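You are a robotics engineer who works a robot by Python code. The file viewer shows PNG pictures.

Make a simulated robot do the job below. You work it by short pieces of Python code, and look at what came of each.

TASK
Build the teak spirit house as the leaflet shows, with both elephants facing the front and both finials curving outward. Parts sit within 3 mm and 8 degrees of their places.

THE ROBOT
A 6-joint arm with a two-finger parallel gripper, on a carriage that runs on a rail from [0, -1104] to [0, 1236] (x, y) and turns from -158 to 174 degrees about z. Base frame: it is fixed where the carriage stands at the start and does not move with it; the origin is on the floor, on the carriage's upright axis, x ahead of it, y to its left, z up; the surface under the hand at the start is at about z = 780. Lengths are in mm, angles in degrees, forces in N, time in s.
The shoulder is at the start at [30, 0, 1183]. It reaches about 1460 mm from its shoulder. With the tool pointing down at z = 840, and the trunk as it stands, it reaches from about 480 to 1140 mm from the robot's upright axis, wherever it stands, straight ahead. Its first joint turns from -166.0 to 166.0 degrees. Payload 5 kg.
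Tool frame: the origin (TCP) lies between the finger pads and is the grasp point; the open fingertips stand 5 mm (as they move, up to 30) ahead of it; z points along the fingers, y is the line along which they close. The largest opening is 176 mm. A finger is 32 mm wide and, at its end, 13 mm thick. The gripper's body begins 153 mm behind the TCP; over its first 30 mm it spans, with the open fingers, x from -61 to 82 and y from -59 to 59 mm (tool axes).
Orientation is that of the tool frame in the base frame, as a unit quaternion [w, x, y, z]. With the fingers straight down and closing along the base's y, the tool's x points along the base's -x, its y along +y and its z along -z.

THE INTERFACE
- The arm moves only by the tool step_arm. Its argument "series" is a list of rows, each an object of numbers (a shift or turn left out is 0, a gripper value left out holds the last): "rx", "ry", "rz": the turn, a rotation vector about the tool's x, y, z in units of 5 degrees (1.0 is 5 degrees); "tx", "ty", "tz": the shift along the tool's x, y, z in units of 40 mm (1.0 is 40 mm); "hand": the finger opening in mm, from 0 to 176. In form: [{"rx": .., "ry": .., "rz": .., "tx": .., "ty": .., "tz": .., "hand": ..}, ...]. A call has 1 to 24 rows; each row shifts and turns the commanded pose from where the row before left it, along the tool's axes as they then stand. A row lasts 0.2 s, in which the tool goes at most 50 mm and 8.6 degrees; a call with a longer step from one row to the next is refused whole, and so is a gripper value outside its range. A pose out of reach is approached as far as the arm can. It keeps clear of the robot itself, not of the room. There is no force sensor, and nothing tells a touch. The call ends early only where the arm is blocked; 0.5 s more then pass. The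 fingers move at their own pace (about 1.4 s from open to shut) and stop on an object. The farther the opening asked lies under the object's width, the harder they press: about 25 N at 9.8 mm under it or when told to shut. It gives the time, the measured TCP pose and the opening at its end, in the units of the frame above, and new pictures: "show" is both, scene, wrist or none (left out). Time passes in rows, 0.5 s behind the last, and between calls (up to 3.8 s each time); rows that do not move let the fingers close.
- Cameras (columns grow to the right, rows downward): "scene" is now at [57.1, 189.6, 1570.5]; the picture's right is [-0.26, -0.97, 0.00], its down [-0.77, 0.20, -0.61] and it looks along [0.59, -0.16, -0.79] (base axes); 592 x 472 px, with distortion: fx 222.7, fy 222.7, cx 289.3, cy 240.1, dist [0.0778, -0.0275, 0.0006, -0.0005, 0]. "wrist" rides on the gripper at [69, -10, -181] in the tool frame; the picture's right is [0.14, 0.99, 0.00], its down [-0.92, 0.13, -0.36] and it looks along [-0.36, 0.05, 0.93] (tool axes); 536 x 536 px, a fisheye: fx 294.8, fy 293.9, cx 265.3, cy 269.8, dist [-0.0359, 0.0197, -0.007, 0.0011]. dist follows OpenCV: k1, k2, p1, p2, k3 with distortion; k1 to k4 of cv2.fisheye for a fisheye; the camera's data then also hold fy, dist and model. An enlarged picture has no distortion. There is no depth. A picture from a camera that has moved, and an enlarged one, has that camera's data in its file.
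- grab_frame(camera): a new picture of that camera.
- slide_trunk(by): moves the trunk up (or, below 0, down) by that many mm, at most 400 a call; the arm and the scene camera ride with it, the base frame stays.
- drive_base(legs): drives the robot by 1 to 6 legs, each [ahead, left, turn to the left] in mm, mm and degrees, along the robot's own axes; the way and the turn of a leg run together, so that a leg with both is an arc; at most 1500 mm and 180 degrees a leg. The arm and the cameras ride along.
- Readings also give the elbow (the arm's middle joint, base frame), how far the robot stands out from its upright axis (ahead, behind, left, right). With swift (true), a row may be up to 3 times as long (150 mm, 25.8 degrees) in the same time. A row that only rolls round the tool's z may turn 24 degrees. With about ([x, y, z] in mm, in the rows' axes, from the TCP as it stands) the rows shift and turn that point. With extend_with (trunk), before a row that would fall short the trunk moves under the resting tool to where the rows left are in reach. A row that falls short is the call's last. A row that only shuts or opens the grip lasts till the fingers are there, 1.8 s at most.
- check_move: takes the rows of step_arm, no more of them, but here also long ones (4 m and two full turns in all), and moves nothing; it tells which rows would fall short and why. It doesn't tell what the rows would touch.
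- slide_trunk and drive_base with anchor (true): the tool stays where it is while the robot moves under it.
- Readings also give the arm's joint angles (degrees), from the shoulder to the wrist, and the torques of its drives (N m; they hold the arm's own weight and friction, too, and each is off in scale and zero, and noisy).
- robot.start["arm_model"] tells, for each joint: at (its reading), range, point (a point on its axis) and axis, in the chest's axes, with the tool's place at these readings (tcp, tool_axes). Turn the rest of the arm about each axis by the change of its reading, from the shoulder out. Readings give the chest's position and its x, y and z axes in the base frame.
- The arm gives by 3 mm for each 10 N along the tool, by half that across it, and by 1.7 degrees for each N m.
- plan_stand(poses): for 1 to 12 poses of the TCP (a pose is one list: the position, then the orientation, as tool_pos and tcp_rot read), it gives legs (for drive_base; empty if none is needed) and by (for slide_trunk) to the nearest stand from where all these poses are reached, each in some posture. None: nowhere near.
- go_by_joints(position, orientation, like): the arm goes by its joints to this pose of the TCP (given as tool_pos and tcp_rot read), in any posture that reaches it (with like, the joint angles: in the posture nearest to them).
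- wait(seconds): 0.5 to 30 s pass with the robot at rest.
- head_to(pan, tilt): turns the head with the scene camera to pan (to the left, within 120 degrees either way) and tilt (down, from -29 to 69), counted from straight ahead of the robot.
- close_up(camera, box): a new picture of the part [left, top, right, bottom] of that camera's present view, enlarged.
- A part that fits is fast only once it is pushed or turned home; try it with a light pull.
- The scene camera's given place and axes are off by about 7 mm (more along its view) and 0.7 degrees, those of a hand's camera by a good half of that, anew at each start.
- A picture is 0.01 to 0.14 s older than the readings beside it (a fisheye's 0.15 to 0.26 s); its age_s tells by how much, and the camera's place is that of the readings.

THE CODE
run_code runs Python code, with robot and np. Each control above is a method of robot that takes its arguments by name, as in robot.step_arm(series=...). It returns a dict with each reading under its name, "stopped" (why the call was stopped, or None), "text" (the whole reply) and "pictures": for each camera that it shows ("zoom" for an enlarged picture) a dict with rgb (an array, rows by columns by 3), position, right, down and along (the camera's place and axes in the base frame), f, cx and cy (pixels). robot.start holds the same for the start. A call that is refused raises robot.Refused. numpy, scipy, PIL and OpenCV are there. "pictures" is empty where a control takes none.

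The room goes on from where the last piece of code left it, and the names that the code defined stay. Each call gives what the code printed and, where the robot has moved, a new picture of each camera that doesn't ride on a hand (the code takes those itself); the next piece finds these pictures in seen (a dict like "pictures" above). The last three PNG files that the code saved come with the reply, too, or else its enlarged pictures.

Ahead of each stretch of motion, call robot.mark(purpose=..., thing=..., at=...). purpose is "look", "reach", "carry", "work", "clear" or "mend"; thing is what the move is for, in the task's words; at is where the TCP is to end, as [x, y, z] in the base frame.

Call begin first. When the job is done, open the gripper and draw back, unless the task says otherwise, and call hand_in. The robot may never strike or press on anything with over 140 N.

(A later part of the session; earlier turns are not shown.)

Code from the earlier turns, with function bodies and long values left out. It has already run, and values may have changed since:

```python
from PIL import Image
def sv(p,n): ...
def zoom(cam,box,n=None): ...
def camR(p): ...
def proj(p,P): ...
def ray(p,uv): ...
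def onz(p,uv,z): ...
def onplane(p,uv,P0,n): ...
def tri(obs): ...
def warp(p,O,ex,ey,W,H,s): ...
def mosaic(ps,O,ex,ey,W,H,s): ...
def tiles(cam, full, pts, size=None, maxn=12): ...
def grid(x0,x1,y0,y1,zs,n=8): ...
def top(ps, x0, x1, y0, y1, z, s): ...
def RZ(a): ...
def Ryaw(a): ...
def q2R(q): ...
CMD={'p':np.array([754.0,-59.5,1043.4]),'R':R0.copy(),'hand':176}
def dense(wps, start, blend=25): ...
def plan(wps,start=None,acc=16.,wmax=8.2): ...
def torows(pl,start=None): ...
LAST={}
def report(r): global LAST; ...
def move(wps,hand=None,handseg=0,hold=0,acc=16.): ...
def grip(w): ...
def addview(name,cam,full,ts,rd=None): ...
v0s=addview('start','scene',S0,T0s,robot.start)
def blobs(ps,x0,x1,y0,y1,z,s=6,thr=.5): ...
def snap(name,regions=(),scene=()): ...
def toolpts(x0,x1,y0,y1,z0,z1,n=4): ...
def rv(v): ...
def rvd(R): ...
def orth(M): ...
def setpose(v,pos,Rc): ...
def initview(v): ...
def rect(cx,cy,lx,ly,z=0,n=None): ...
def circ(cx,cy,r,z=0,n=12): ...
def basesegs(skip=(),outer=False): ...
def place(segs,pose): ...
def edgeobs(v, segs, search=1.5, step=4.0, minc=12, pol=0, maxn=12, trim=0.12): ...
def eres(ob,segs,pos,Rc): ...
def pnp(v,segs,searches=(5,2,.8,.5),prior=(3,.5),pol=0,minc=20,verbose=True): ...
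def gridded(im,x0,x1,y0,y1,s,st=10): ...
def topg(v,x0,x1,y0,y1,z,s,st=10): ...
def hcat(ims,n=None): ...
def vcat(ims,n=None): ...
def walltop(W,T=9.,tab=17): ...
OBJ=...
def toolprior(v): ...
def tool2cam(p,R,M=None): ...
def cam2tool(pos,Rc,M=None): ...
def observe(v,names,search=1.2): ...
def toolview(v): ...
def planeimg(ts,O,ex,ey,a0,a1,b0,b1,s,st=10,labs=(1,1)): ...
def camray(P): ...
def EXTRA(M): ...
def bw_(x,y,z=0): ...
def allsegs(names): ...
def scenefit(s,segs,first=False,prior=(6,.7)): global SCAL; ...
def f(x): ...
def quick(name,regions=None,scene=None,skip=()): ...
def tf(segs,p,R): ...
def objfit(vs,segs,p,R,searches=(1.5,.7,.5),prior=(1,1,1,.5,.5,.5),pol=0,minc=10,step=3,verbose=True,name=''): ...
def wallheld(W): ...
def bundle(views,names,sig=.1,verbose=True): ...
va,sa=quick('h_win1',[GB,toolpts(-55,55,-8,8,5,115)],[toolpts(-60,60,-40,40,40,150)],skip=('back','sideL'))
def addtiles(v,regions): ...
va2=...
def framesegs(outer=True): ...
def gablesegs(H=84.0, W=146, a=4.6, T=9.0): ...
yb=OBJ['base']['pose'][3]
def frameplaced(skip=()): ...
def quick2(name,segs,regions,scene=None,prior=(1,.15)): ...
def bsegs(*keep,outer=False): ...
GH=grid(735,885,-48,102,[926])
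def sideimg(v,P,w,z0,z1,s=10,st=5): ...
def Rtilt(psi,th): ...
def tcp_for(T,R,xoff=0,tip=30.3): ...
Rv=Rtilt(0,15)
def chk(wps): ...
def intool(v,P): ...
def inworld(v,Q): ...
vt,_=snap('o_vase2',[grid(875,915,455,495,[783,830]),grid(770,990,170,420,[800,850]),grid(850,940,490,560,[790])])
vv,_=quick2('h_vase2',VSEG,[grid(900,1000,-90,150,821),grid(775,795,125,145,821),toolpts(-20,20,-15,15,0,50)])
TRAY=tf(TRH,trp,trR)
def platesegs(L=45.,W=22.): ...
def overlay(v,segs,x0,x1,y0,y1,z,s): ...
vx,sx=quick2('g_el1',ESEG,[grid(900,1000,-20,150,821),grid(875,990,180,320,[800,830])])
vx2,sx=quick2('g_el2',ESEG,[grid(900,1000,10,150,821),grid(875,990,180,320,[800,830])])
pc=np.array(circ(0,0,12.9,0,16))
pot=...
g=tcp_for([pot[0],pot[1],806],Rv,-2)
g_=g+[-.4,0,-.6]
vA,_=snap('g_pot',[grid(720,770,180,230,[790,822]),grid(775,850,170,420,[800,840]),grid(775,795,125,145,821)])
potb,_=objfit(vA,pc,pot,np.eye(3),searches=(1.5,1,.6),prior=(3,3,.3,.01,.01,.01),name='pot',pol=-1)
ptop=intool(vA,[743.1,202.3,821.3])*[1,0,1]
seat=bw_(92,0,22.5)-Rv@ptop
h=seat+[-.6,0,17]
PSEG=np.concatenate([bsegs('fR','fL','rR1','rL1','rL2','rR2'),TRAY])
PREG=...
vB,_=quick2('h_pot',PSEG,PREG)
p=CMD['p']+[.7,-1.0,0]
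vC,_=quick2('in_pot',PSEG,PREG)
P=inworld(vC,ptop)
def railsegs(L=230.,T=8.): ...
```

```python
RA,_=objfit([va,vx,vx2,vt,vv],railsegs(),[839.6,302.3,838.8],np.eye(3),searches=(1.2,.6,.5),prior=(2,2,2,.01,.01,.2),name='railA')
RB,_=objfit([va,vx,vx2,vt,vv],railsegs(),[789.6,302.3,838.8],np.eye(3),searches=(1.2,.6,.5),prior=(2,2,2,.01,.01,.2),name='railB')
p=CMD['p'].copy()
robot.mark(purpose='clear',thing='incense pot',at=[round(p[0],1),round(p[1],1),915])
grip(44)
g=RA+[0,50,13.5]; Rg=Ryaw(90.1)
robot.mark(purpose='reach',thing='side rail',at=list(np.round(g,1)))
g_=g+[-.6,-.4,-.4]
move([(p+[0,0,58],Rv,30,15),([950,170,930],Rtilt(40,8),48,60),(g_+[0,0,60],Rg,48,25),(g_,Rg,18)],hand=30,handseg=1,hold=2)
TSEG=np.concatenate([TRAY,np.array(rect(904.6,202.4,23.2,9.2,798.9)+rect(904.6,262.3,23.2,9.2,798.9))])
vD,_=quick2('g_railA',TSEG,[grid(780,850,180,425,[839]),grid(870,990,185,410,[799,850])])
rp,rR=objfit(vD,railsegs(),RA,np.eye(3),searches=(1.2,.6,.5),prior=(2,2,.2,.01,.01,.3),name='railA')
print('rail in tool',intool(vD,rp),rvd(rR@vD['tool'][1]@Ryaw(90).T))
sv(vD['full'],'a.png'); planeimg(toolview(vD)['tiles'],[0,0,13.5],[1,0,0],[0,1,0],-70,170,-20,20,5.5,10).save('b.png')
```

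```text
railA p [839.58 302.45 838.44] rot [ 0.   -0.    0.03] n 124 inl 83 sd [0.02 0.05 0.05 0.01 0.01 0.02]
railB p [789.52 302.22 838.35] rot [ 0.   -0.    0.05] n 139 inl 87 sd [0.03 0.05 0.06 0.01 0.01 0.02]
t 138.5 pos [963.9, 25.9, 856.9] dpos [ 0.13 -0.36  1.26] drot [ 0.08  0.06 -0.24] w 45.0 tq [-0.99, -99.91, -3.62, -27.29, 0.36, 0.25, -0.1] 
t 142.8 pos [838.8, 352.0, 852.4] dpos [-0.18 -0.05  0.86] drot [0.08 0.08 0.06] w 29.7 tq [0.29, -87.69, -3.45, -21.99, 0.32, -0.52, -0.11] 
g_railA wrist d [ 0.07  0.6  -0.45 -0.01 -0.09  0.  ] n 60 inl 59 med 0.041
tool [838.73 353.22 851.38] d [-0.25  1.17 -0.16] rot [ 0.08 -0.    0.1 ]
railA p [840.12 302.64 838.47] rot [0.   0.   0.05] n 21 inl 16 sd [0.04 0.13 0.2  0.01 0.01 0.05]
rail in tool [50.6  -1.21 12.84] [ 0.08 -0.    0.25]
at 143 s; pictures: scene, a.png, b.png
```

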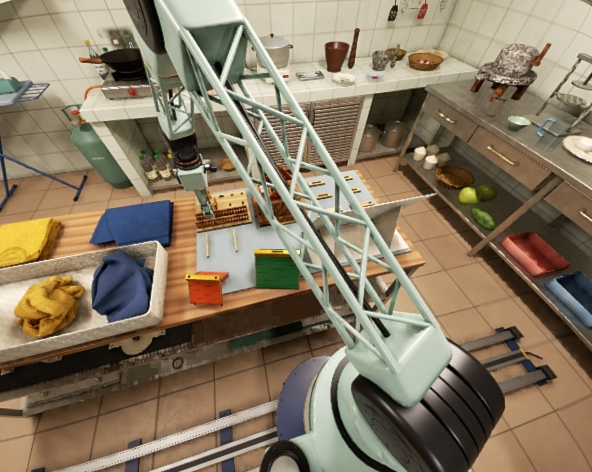

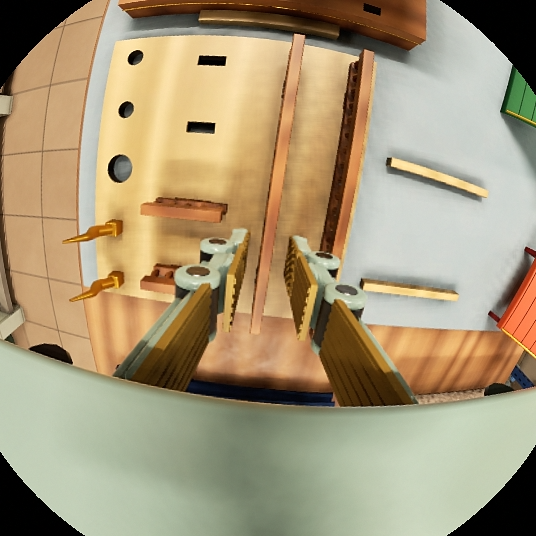

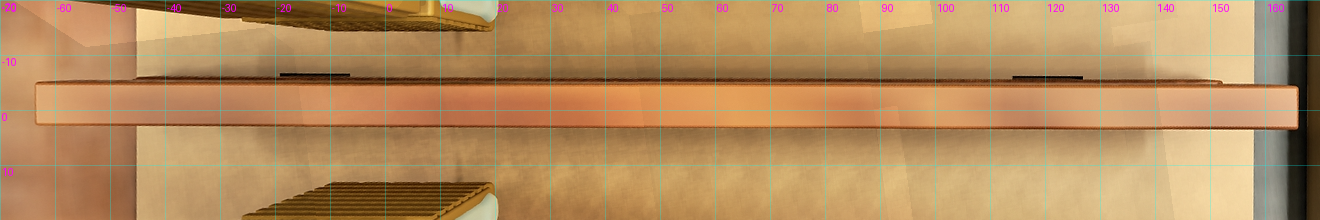

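```python
addtiles(vD,[grid(960,1010,335,410,[799,870])])
move([(CMD['p']+[1.2,0,0],CMD['R'],3)],hand=20)
grip(0)
rail=np.array([50.8,0,12.9]); Rb=Ryaw(yb+.1)
seat=bw_(0,-108,39.6)-Rb@rail
robot.mark(purpose='carry',thing='side rail',at=list(np.round(seat,1)))
p=CMD['p'].copy(); h=seat+[-.4,0,17]
move([(p+[0,0,16],CMD['R'],10,0),(p+[0,0,98],CMD['R'],48,35),([935,290,952],CMD['R'],48,50),([935,-30,950],CMD['R'],48,30),([922,-105,925],Rb,48,20),(h,Rb,16)],hold=2)
RSEG=np.concatenate([bsegs('fR','fL','rR2'),frameplaced('bf')])
vE,sE=quick2('h_railA',RSEG,[grid(735,1000,-95,150,821),GH,toolpts(-66,167,-8,8,12,55,6)],[grid(740,990,-90,-70,[821,880])])
t=toolview(vE)
def railheld(L=230.): 
    return np.array(rect(0,0,L,8)+[([-L/2,-4,39.6],[-70,-4,39.6]),([-30,-4,39.6],[L/2,-4,39.6])],float)
hp,hR=objfit(t,railheld(),rail,np.eye(3),searches=(1.2,.6,.5),prior=(1,1,1,.5,.5,.5),name='rail in tool')
for s in (80,-80): print('tab',inworld(vE,hp+hR@[s,0,39.6]),'slot',bw_(-s,-108))
sv(vE['full'],'a.png'); vcat([planeimg(t['tiles'],[0,0,12.9],[1,0,0],[0,1,0],-70,170,-15,15,5.5,10),topg(vE,760,800,-100,-60,821,10,5),topg(vE,925,965,-100,-60,821,10,5)],'b.png')
```

```text
t 143.4 pos [841.1, 353.0, 852.1] dpos [0.92 0.95 0.56] drot [0.08 0.08 0.06] w 19.7 tq [-0.76, -89.56, -3.71, -23.04, 0.3, -0.54, -0.07] 
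t 144.2 pos [841.1, 352.9, 852.0] dpos [0.92 0.85 0.46] drot [0.08 0.08 0.06] w 8.0 tq [-0.41, -89.93, -4.18, -23.25, 0.45, -0.41, -0.21] 
t 149.5 pos [923.3, -96.9, 923.9] dpos [ 0.64 -0.38 -0.81] drot [ 0.   -0.11  0.14] w 0.1 tq [1.03, -88.54, -4.0, -25.52, 0.35, -0.34, -0.08] 
t 150.9 pos [914.3, -79.6, 890.4] dpos [-0.89  1.06 -0.05] drot [-0.11  0.11  0.12] w 0.1 tq [0.24, -89.06, -3.79, -24.22, 0.31, -0.62, -0.13] 
h_railA wrist d [-0.82 -0.1  -0.87  0.14  0.03 -0.13] n 42 inl 40 med 0.037
tool [913.78 -79.59 889.89] d [-1.4   1.06 -0.56] rot [0.09 0.05 0.  ]
h_railA scene d [-0.85 -2.27  0.4   0.08 -0.04  0.08] n 63 inl 45 med 0.104
rail in tool p [50.81 -0.32 12.69] rot [ 0.3  -0.06  0.27] n 14 inl 11 sd [1.   0.08 0.98 0.16 0.5  0.06]
tab [782.97 -79.91 837.62] slot [784.79 -80.76 820.95]
tab [942.97 -80.36 837.65] slot [944.79 -80.74 820.95]
at 151 s; pictures: scene, a.png, b.png
```

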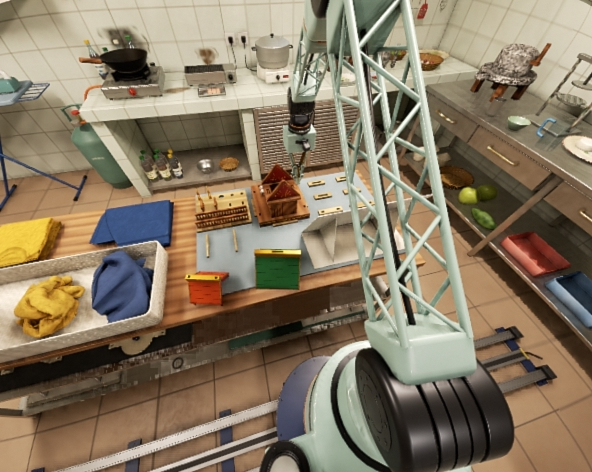

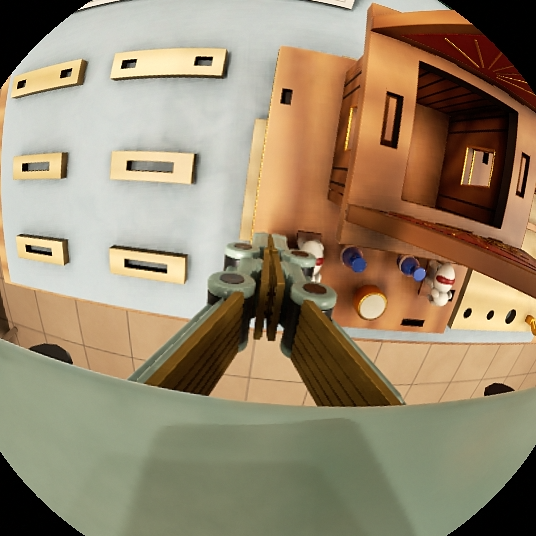

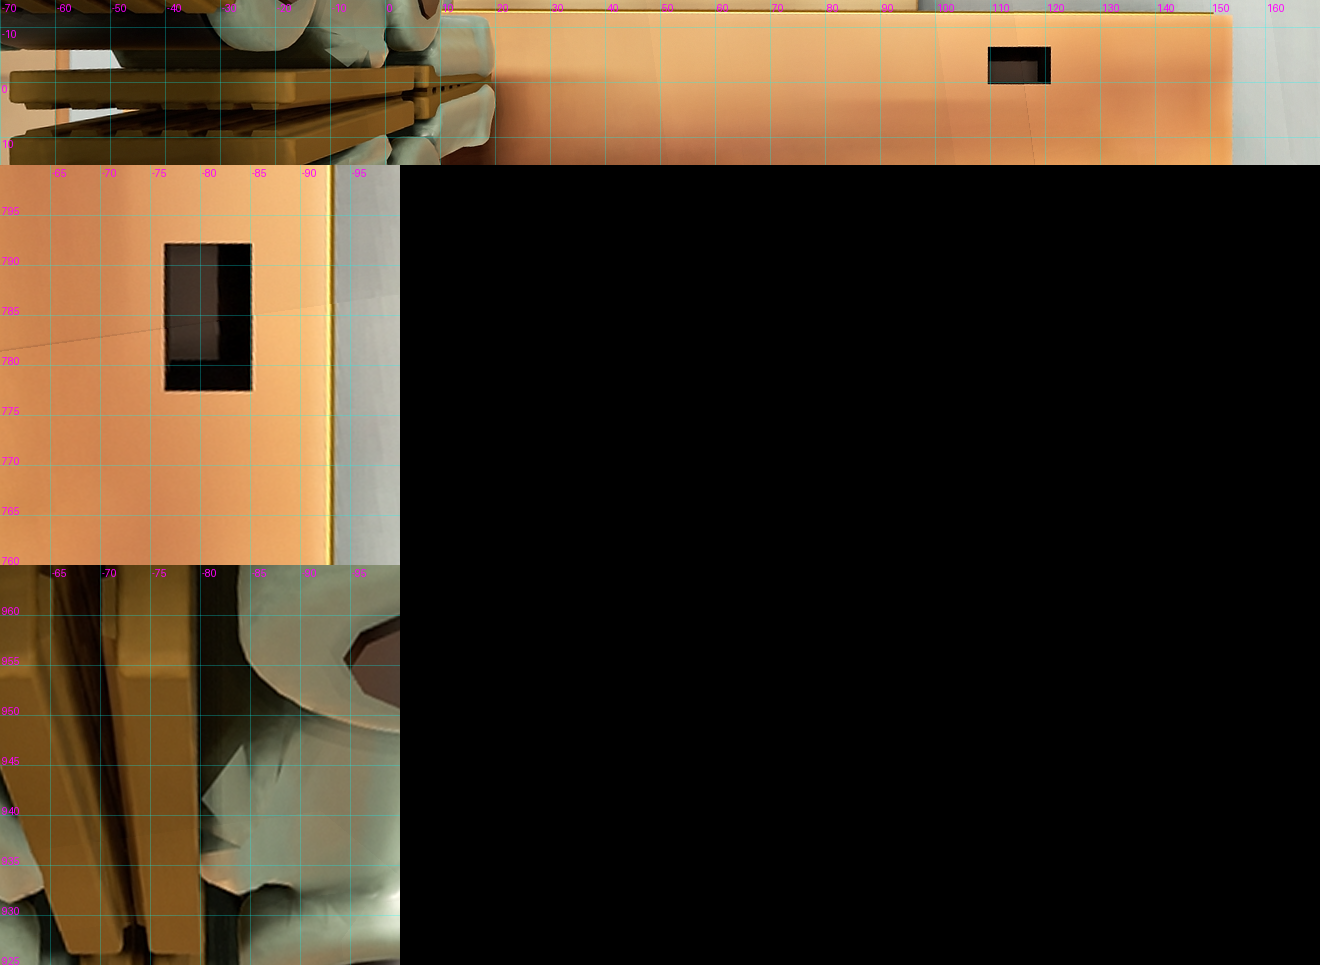

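```python
S=robot.grab_frame(camera='scene')['pictures']['scene']
ts=tiles('scene',S,grid(775,850,180,425,[800,850])); sF=addview('lost','scene',S,ts,LAST); initview(sF)
scenefit(sF,np.concatenate([TSEG,bsegs('rL1','rL2','rR2',outer=True)]),prior=(1,.1))
Image.fromarray(ts[0]['rgb']).resize((1184,952),Image.LANCZOS).save('a.png')
scenefit(v0s,np.concatenate([TRAY,place(basesegs(outer=True),OBJ['base']['pose'])]),prior=(1,.1))
vcat([planeimg(v['tiles'],[835.6,0,0],[0,-1,0],[0,0,-1],-430,-170,-860,-780,4.5,10,labs=(-1,-1)) for v in (v0s,sF)],'b.png')
```

```text
lost scene d [-1.83 -1.01  0.5   0.01 -0.07  0.08] n 89 inl 52 med 0.142
start scene d [-0.94 -2.01  0.54  0.07 -0.04  0.07] n 264 inl 213 med 0.117
at 151 s; pictures: a.png, b.png
```

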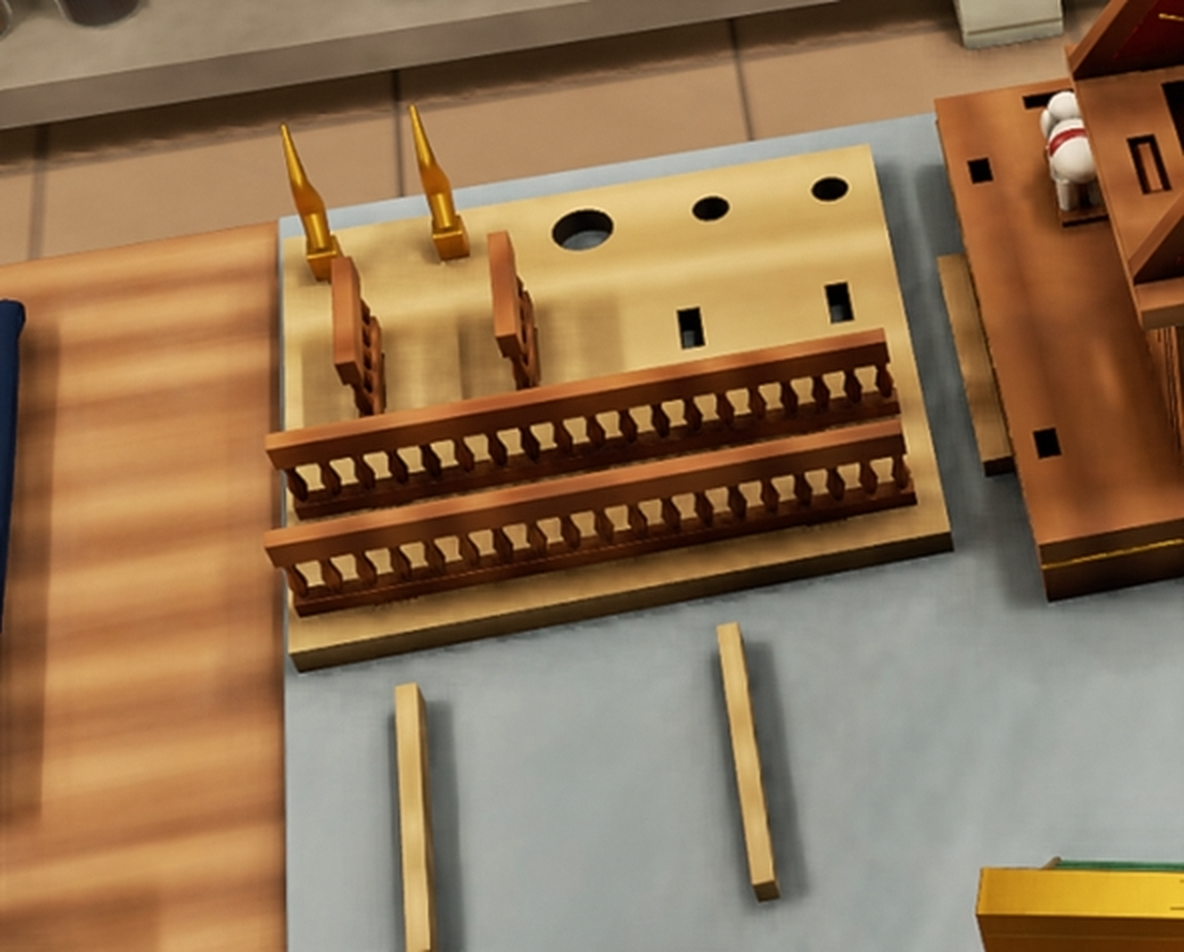

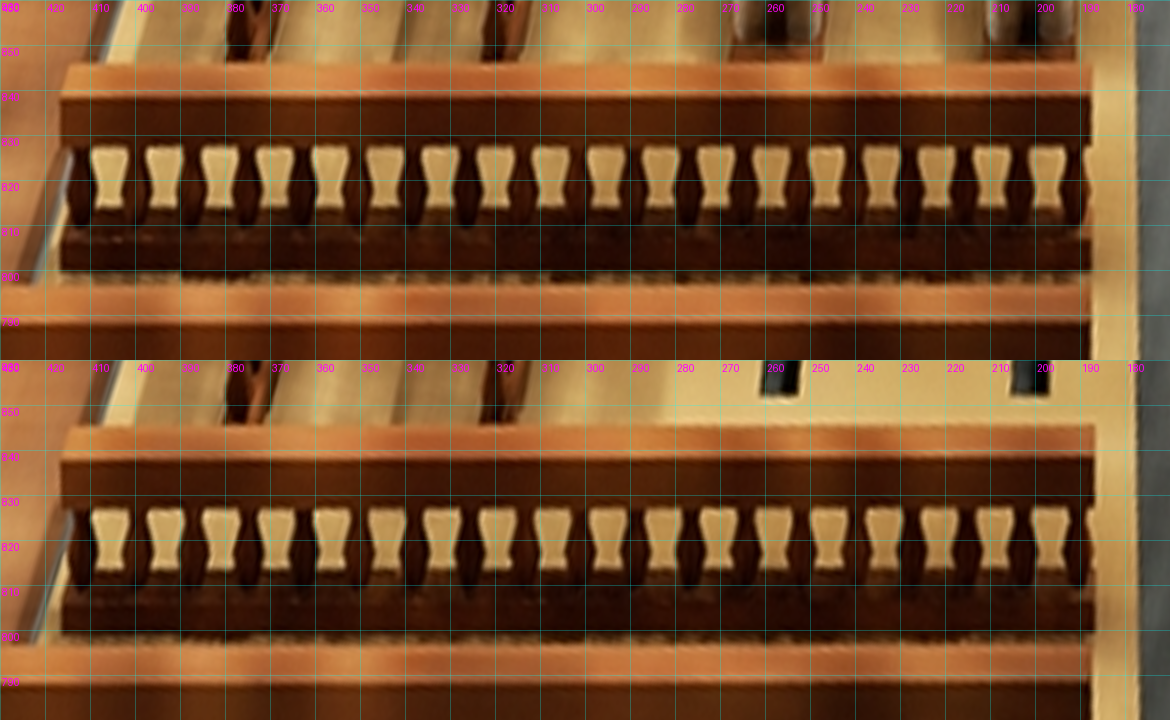

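```python
p=CMD['p'].copy()
g=np.array([839.9,302.5,838.45+16]); Rg=Ryaw(89.95)
robot.mark(purpose='mend',thing='side rail',at=list(np.round(g,1)))
g_=g+[.2,-1,0]
move([([945,-70,938],CMD['R'],48,30),([950,150,938],Ryaw(45),48,60),(g_+[0,0,58],Rg,48,25),(g_,Rg,18)],hand=28,handseg=2,hold=2)
vD,_=quick2('g_railA2',TSEG,[grid(780,850,180,425,[839]),grid(870,990,185,320,[799])])
t=toolview(vD); hp,hR=objfit(t,railheld(),[0,0,16],np.eye(3),searches=(2,1.2,.6,.5),prior=(2,2,1,.3,.1,.5),name='rail in tool')
sv(vD['full'],'a.png'); planeimg(t['tiles'],[0,0,16],[1,0,0],[0,1,0],-120,120,-15,15,5.5,10).save('b.png')
```

```text
t 155.0 pos [840.2, 303.0, 854.4] dpos [ 0.1   1.5  -0.05] drot [ 0.08 -0.08  0.05] w 28.0 tq [-0.95, -88.23, -3.62, -21.67, 0.34, -0.64, -0.09] 
g_railA2 wrist d [-0.63  0.3   0.01 -0.17 -0.15  0.03] n 60 inl 60 med 0.036
tool [839.79 302.53 854.02] d [-0.31  1.03 -0.43] rot [-0.13 -0.18  0.11]
rail in tool p [ 0.42  0.68 16.86] rot [-0.07 -0.01  0.06] n 45 inl 33 sd [0.1  0.04 0.16 0.07 0.1  0.02]
at 155 s; pictures: scene, a.png, b.png
```

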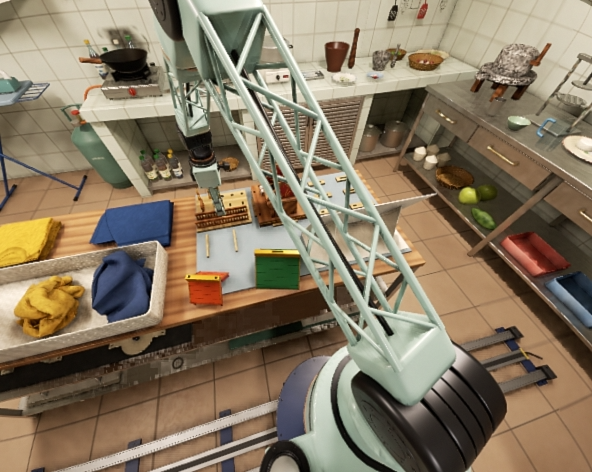

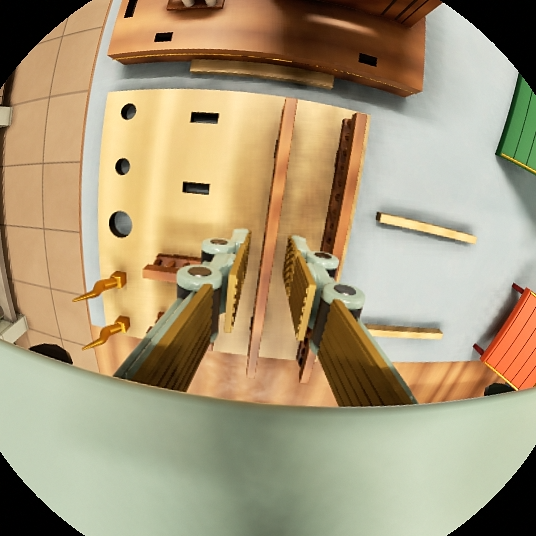

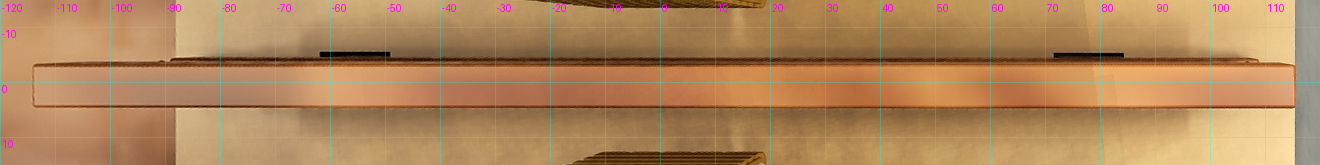

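```python
addtiles(vD,[grid(960,1010,335,410,[799,870]),grid(870,940,315,395,[799,840])])
grip(0)
p=CMD['p'].copy()
move([(p+[0,0,7],CMD['R'],2.5)],hold=2)
vG,_=quick2('l_railA',TSEG,[grid(780,850,180,425,[839]),grid(870,990,185,320,[799])])
t=toolview(vG); hp,hR=objfit(t,railheld(),[0.4,0,16.5],np.eye(3),searches=(2,1.2,.6,.5),prior=(2,2,3,.3,1,.5),name='rail in tool')
planeimg(t['tiles'],[0,0,16],[1,0,0],[0,1,0],-120,120,-15,15,5.5,10).save('b.png')
```

```text
t 155.7 pos [840.2, 302.9, 854.3] dpos [ 0.1   1.4  -0.15] drot [ 0.08 -0.08  0.21] w 7.9 tq [-0.49, -87.52, -3.87, -22.29, 0.38, -0.5, -0.02] 
t 156.8 pos [839.6, 301.7, 860.8] dpos [-0.5   0.2  -0.65] drot [ 0.08 -0.08  0.05] w 7.9 tq [-0.23, -87.97, -4.32, -22.62, 0.27, -0.32, -0.14] 
l_railA wrist d [-1.02  0.51 -1.81  0.07 -0.19 -0.06] n 60 inl 59 med 0.041
tool [839.55 302.67 859.73] d [-0.55  1.17 -1.72] rot [ 0.11 -0.21  0.01]
rail in tool p [ 0.73 -0.07 16.55] rot [-0.41  0.12 -0.13] n 34 inl 25 sd [0.51 0.05 0.78 0.12 0.67 0.04]
at 157 s; pictures: scene, b.png
```

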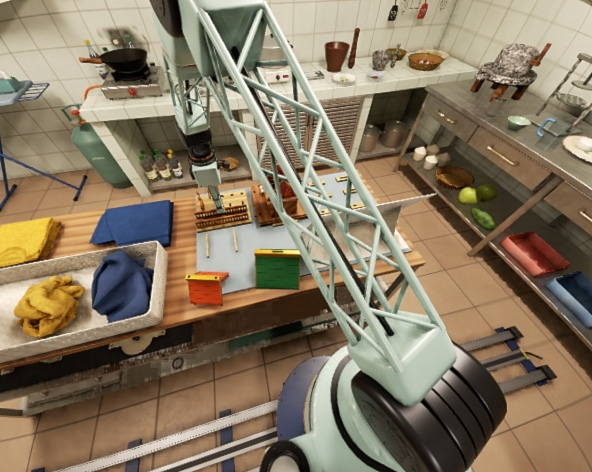

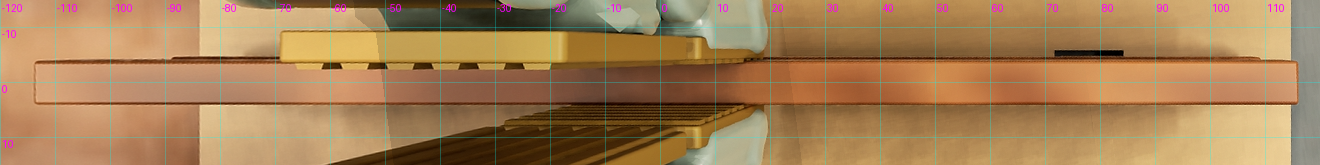

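```python
rail=np.array([.6,0,16.3]); Rb=Ryaw(yb-.05)
seat=bw_(0,-108,39.6)-Rb@rail
robot.mark(purpose='carry',thing='side rail',at=list(np.round(seat,1)))
p=CMD['p'].copy(); h=seat+[0,-1,18]
r=move([(p+[0,0,10],CMD['R'],4,0),(p+[0,0,40],CMD['R'],20)])
assert r['gripper_width']>6 and abs(r['tool_pos'][2]-CMD['p'][2])<2.5
move([([850,300,948],CMD['R'],48,25),([938,230,950],CMD['R'],48,50),([938,-60,948],CMD['R'],48,30),([882,-112,938],Rb,48,15),(h+[2,-20,4],Rb,25,10),(h,Rb,10)],hold=2)
vE,sE=quick2('h_railA',RSEG,[grid(735,1000,-95,150,821),GH,toolpts(-117,117,-8,8,12,55,6)],[grid(740,990,-90,-70,[821,880])])
t=toolview(vE)
hp,hR=objfit(t,railheld(),rail,np.eye(3),searches=(1.2,.6,.5),prior=(1,1,1,.5,.5,.5),name='rail in tool')
for s in (80,-80): print('tab',inworld(vE,hp+hR@[s,0,39.6]),'slot',bw_(-s,-108))
sv(vE['full'],'a.png'); vcat([planeimg(t['tiles'],[0,0,16.3],[1,0,0],[0,1,0],-120,120,-15,15,5.5,10),hcat([topg(vE,760,800,-100,-60,821,10,5),topg(vE,925,965,-100,-60,821,10,5)])],'b.png'); sv(sE['tiles'][0],'c.png')
```

```text
t 158.4 pos [839.0, 302.0, 900.1] dpos [-1.1   0.5  -1.35] drot [ 0.08 -0.08  0.21] w 7.9 tq [-0.57, -85.42, -3.91, -23.69, 0.4, -0.48, -0.23] 
t 163.8 pos [866.0, -97.7, 900.3] dpos [-1.38  0.19  1.21] drot [0.   0.11 0.16] w 7.9 tq [-1.17, -84.88, -3.6, -23.21, 0.23, -0.39, 0.11] 
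t 164.7 pos [864.3, -81.6, 894.9] dpos [-1.09  0.15  0.05] drot [0.   0.11 0.16] w 7.9 tq [-0.53, -84.89, -3.22, -22.7, 0.36, -0.42, -0.02] 
h_railA wrist d [-0.35 -0.1  -0.65  0.01 -0.04  0.18] n 45 inl 42 med 0.035
tool [864.27 -81.08 894.28] d [-1.12  0.67 -0.56] rot [0.02 0.02 0.37]
h_railA scene d [-0.79 -2.33 -0.06  0.07 -0.05  0.09] n 61 inl 33 med 0.15
rail in tool p [ 1.12 -0.07 16.34] rot [-0.57 -0.09 -0.01] n 37 inl 25 sd [0.3  0.05 0.45 0.07 0.39 0.03]
tab [783.19 -81.21 838.24] slot [784.79 -80.76 820.95]
tab [943.19 -80.26 838.44] slot [944.79 -80.74 820.95]
at 165 s; pictures: scene, a.png, b.png, c.png
```

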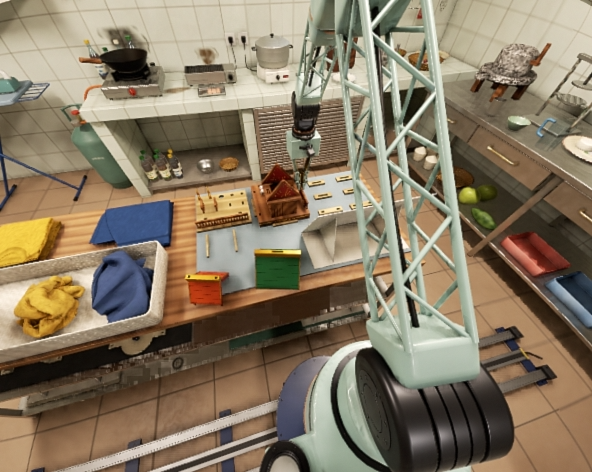

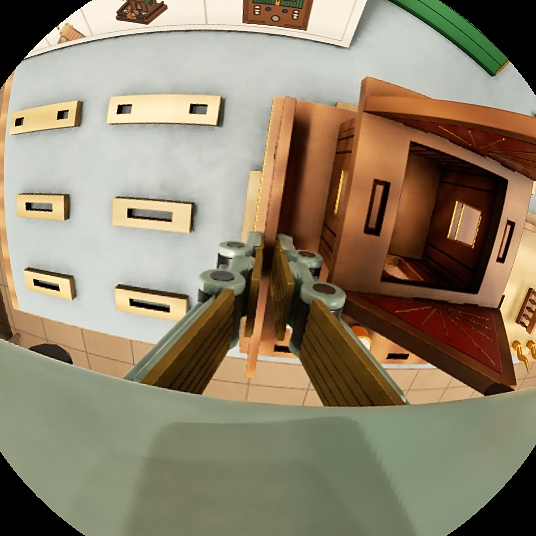

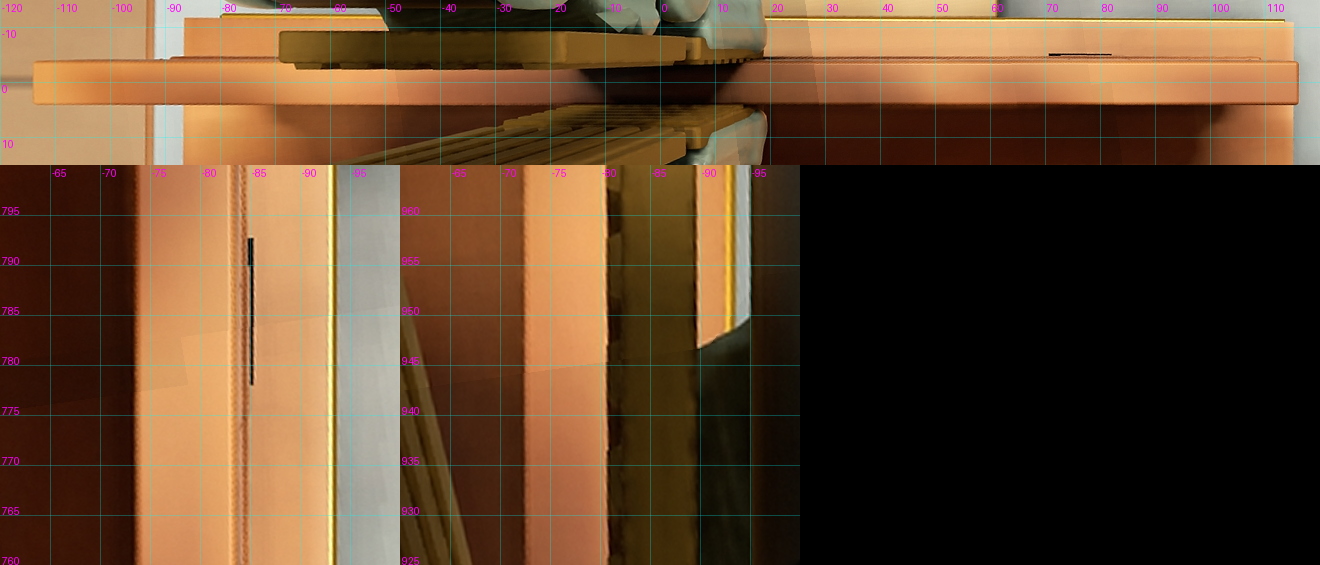

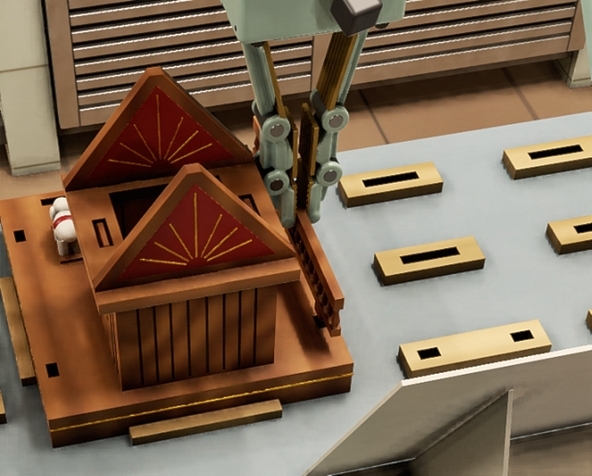

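```python
es=[([-130,-120,0],[10,-120,0]),([88,-120,0],[130,-120,0]),([-130,-120,0],[-130,-112,0]),([-130,-102,0],[-130,-70,0]),([130,-120,0],[130,-112,0]),([130,-100,0],[130,-50,0]),([-87.3,-112.3,0],[-72.7,-112.3,0])]
segs=np.concatenate([place(np.array(es,float),OBJ['base']['pose']),bsegs('fR','fL')])
setpose(vE,*tool2cam(*toolprior(vE))); ob=pnp(vE,segs,(2,1,.5,.35),prior=(1,.12),minc=12)
vE['tool']=cam2tool(*vE['pose']); print(vE['tool'][0]-CMD['p'],rvd(vE['tool'][1]@CMD['R'].T))
for s in (80,-80): print('tab',inworld(vE,hp+hR@[s,0,46]),'slot',bw_(-s,-108))
r=eres(ob,segs,*vE['pose']); print([(int(i),r[ob['si']==i].round(1).tolist()) for i in np.unique(ob['si'])])
hcat([topg(vE,730,800,-100,-60,821,10,5),topg(vE,935,1005,-100,-20,821,10,5)],'b.png')
```

```text
h_railA wrist d [-0.37 -0.11  0.25  0.11  0.04  0.3 ] n 56 inl 51 med 0.036
[-1.4   1.14  0.27] [0.13 0.1  0.5 ]
tab [782.83 -80.74 832.79] slot [784.79 -80.76 820.95]
tab [942.83 -79.45 832.78] slot [944.79 -80.74 820.95]
[(0, [0.1, 0.1, 0.0, 0.0, 0.0, -0.0, -0.0, -0.1, -0.2, -0.2, -0.2, -0.2]), (1, [0.0, 0.0, 0.0, 0.0, 0.0, -0.0, -0.5]), (2, [0.1]), (3, [0.0, 0.0, 0.0, -0.0, -0.0, -0.1]), (4, [-0.0]), (5, [-0.0, -0.0, -0.0, -0.0, -0.0, -0.0, -0.0, -0.0, 0.0]), (6, [-0.2, -0.2]), (8, [0.0, 0.0, 0.0, 0.0, 0.0]), (10, [0.1, 0.1, 0.1, 0.1, 0.1]), (12, [0.1, 0.1, 0.1, 0.1]), (13, [-0.5]), (14, [0.0, 0.0, 0.0])]
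at 165 s; pictures: b.png
```

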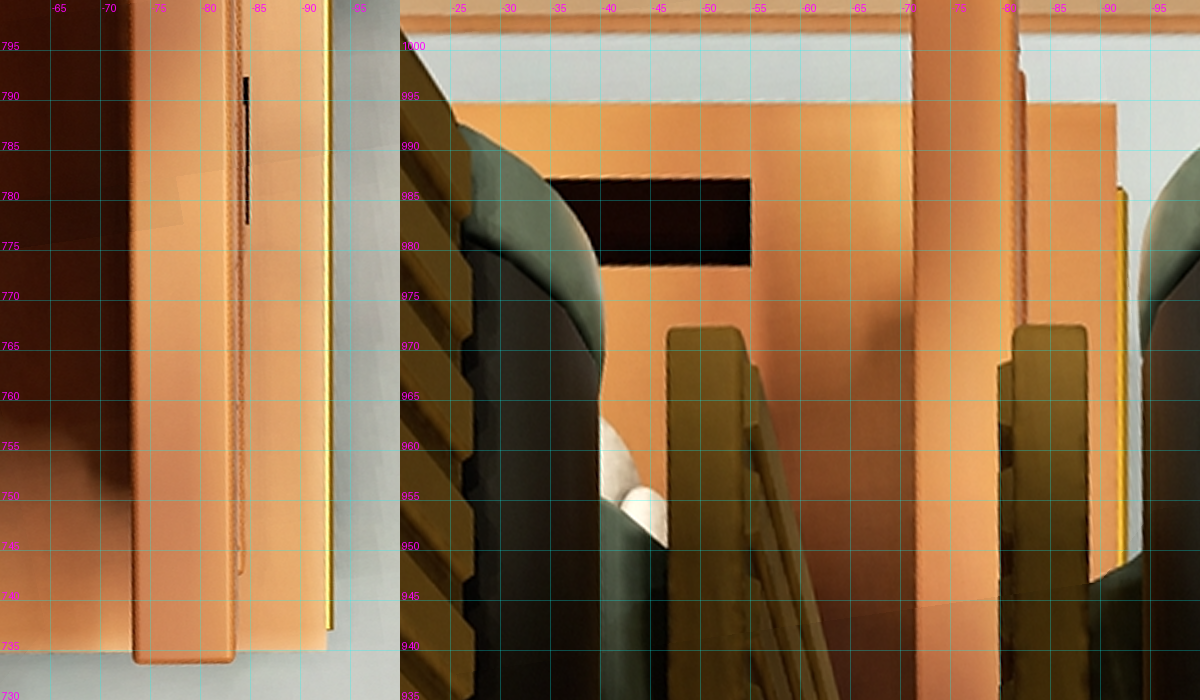

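```python
robot.mark(purpose='work',thing='side rail',at=list(np.round(seat,1)))
p=CMD['p']+[2.0,0,0]; R=RZ(-.21)@CMD['R']
move([(p+[0,0,-1.5],R,2,.5),(p+[0,0,-19.8],R,3.5)],hold=2)
vH,sH=snap('in_railA',[grid(735,1000,-95,-20,821),GH,toolpts(-117,117,-8,8,12,55,6)],[grid(740,990,-90,-70,[821,880])])
initview(vH); setpose(vH,*tool2cam(*toolprior(vH)))
t=toolview(vH)
vcat([planeimg(t['tiles'],[0,0,16.3],[1,0,0],[0,1,0],-120,120,-15,15,5.5,10),planeimg(t['tiles'],[0,0,55.9],[1,0,0],[0,1,0],-135,135,-15,15,4.9,10)],'b.png'); sv(sH['tiles'][0],'c.png')
```

```text
t 166.6 pos [866.9, -81.4, 876.9] dpos [-0.49  0.35  1.85] drot [0.12 0.23 0.02] w 7.9 tq [-0.26, -81.1, -3.13, -21.67, 0.39, -0.61, -0.12]
at 167 s; pictures: scene, b.png, c.png
```

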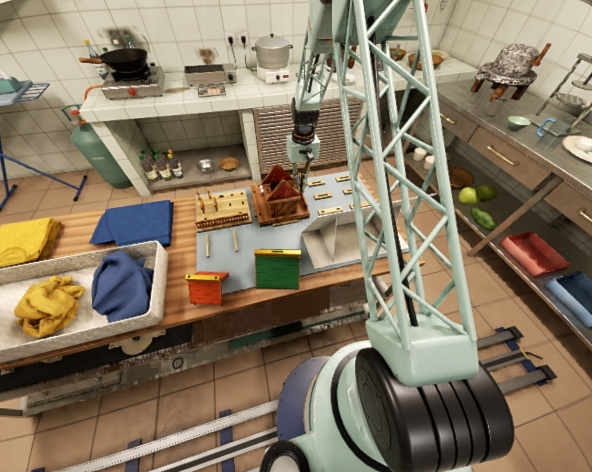

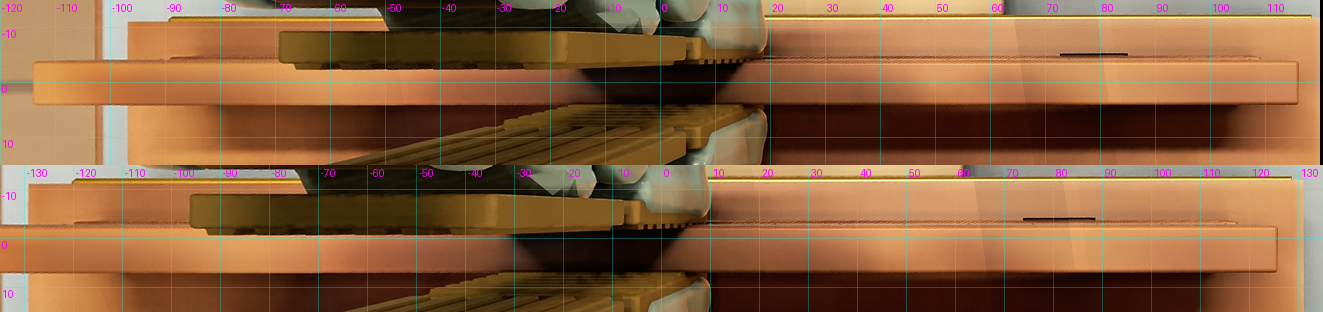

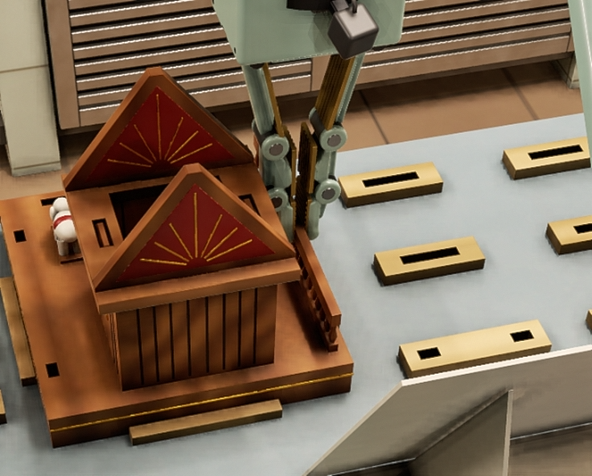

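```python
p=CMD['p'].copy()
robot.mark(purpose='clear',thing='side rail',at=[885,-100,902])
move([(p+[0,0,1.8],CMD['R'],3)]); grip(12); p=CMD['p'].copy()
g=np.array([789.9,302.3,838.4+16]); Rg=Ryaw(89.9)
robot.mark(purpose='reach',thing='side rail',at=list(np.round(g,1)))
g_=g+[.3,-1,.3]
move([(p+[0,0,20],CMD['R'],10,3),(p+[20,-18,26],CMD['R'],30,12),([950,-70,938],CMD['R'],48,30),([950,150,938],Ryaw(45),48,60),(g_+[0,0,58],Rg,48,25),(g_,Rg,18)],hand=28,handseg=4,hold=2)
TSEG2=np.concatenate([TSEG,bsegs('rL1','rL2')])
vD2,_=quick2('g_railB',TSEG2,[grid(780,850,180,425,[839]),grid(870,990,185,320,[799]),grid(775,955,125,145,821)])
t=toolview(vD2); hp,hR=objfit(t,railheld(),[0,0,16],np.eye(3),searches=(2,1.2,.6,.5),prior=(2,2,1,.3,.1,.5),name='rail in tool')
sv(vD2['full'],'a.png'); planeimg(t['tiles'],[0,0,16],[1,0,0],[0,1,0],-120,120,-15,15,5.5,10).save('b.png')
```

```text
t 167.0 pos [866.9, -81.4, 876.9] dpos [-0.49  0.35  0.05] drot [0.12 0.23 0.02] w 7.9 tq [0.01, -85.64, -4.3, -21.63, 0.48, -0.48, 0.02] 
t 167.8 pos [866.9, -81.4, 876.8] dpos [-0.49  0.35 -0.05] drot [0.12 0.23 0.02] w 12.0 tq [-0.91, -86.07, -2.37, -21.63, 0.35, -0.47, -0.15] 
t 172.7 pos [788.2, 301.9, 854.1] dpos [-2.   0.6 -0.6] drot [ 0.24 -0.08 -0.06] w 27.9 tq [-0.69, -85.84, -3.63, -20.28, 0.32, -0.57, -0.06] 
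g_railB wrist d [ 0.55  0.31  0.38 -0.07  0.1  -0.06] n 72 inl 70 med 0.043
tool [789. 302. 855.] d [-1.2  0.7  0.3] rot [ 0.08  0.08 -0.08]
rail in tool p [-0.27 -1.12 16.84] rot [-0.51  0.03 -0.17] n 46 inl 38 sd [0.1  0.03 0.16 0.06 0.1  0.02]
at 173 s; pictures: scene, a.png, b.png
```

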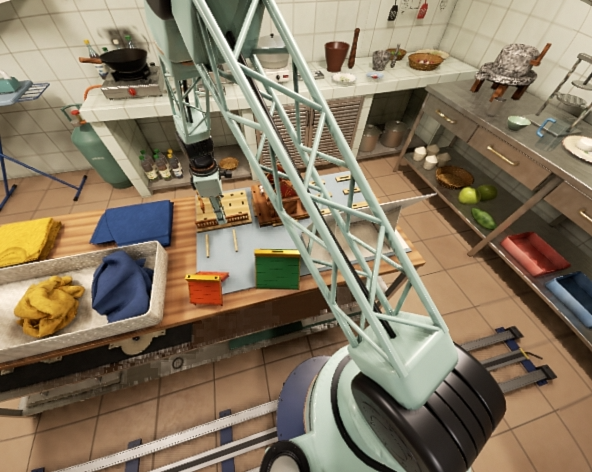

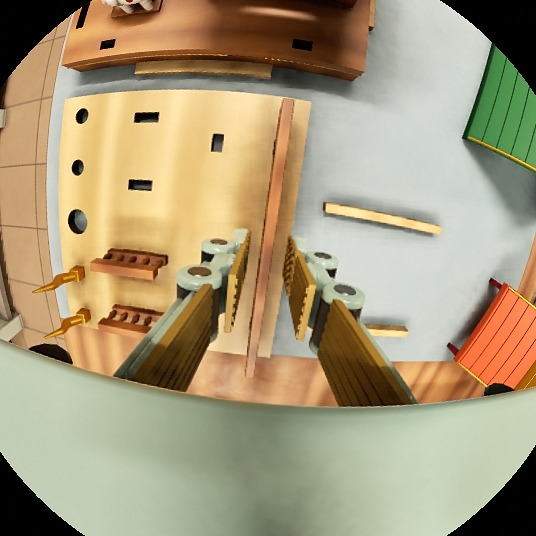

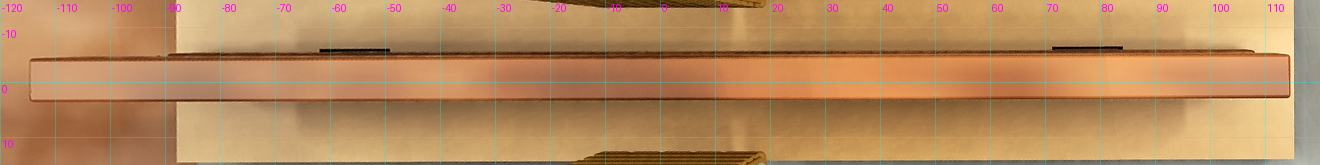

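```python
addtiles(vD2,[grid(960,1010,335,410,[799,870]),grid(870,940,315,395,[799,840]),grid(500,640,290,440,[787,870]),grid(520,660,60,200,[787,880])])
move([(CMD['p']+[.9,0,0],RZ(.17)@CMD['R'],3)],hand=18)
grip(0)
rail=np.array([-.2,0,16.8]); Rb=Ryaw(yb-.2)
seat=bw_(0,108,39.6)-Rb@rail
robot.mark(purpose='carry',thing='side rail',at=list(np.round(seat,1)))
p=CMD['p'].copy(); h=seat+[.8,.5,18]
r=move([(p+[0,0,15],CMD['R'],3,0),(p+[0,0,35],CMD['R'],15)])
assert r['gripper_width']>6 and abs(r['tool_pos'][2]-CMD['p'][2])<2.5
move([([800,295,915],Ryaw(80),48,15),([850,215,915],Rb,48,25),(h+[0,20,4],Rb,25,10),(h,Rb,10)],hold=2)
LS=np.concatenate([TSEG,bsegs('fR','fL'),np.array(rect(839.7,222.3,9.2,15.2,798.9)+rect(789.7,222.3,9.2,15.2,798.9))])
vE2,sE=quick2('h_railB',LS,[grid(735,1000,60,150,821),grid(975,990,-60,-20,821),grid(780,990,185,320,799),toolpts(-117,117,-8,8,12,55,6)],[grid(740,990,125,145,[821,880])])
t=toolview(vE2)
hp,hR=objfit(t,railheld(),rail,np.eye(3),searches=(1.2,.6,.5),prior=(1,1,1,.5,.5,.5),name='rail in tool')
for s in (80,-80): print('tab',inworld(vE2,hp+hR@[s,0,46]),'slot',bw_(-s,108))
sv(vE2['full'],'a.png'); vcat([planeimg(t['tiles'],[0,0,16.8],[1,0,0],[0,1,0],-120,120,-15,15,5.5,10),hcat([topg(vE2,730,800,110,155,821,8,5),topg(vE2,935,1005,75,155,821,8,5)])],'b.png'); sv(sE['tiles'][0],'c.png')
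```

```text
t 173.4 pos [789.7, 301.3, 854.6] dpos [-1.4  0.  -0.1] drot [ 0.24 -0.08 -0.23] w 17.9 tq [-0.31, -84.4, -3.36, -20.03, 0.3, -0.57, -0.01] 
t 174.2 pos [789.7, 301.3, 854.5] dpos [-1.4  0.  -0.2] drot [ 0.24 -0.08 -0.23] w 8.0 tq [-0.55, -84.28, -3.62, -20.12, 0.32, -0.45, -0.03] 
t 176.3 pos [791.0, 301.8, 890.3] dpos [-0.1  0.5  0.6] drot [ 0.16  0.   -0.23] w 8.0 tq [-0.34, -84.49, -3.22, -21.91, 0.37, -0.55, -0.1] 
t 180.4 pos [864.2, 137.6, 896.8] dpos [-1.17  1.85  1.45] drot [-0.   -0.23  0.31] w 8.0 tq [-0.4, -85.06, -3.45, -22.86, 0.51, -0.45, -0.1] 
h_railB wrist d [-0.69  0.59  0.23 -0.07  0.07  0.05] n 46 inl 45 med 0.035
tool [863.81 137.58 896.32] d [-1.56  1.83  0.97] rot [-0.08 -0.09  0.29]
h_railB scene d [-7.69  0.18 -8.29 -0.06 -0.67 -0.03] n 61 inl 28 med 0.233
rail in tool p [-0.3  -0.07 16.16] rot [-1.71  0.12 -0.13] n 38 inl 35 sd [0.29 0.04 0.46 0.07 0.38 0.03]
tab [784.11 138.47 834.22] slot [784.77 135.24 820.95]
tab [944.11 139.12 834.14] slot [944.77 135.26 820.95]
at 180 s; pictures: scene, a.png, b.png, c.png
```

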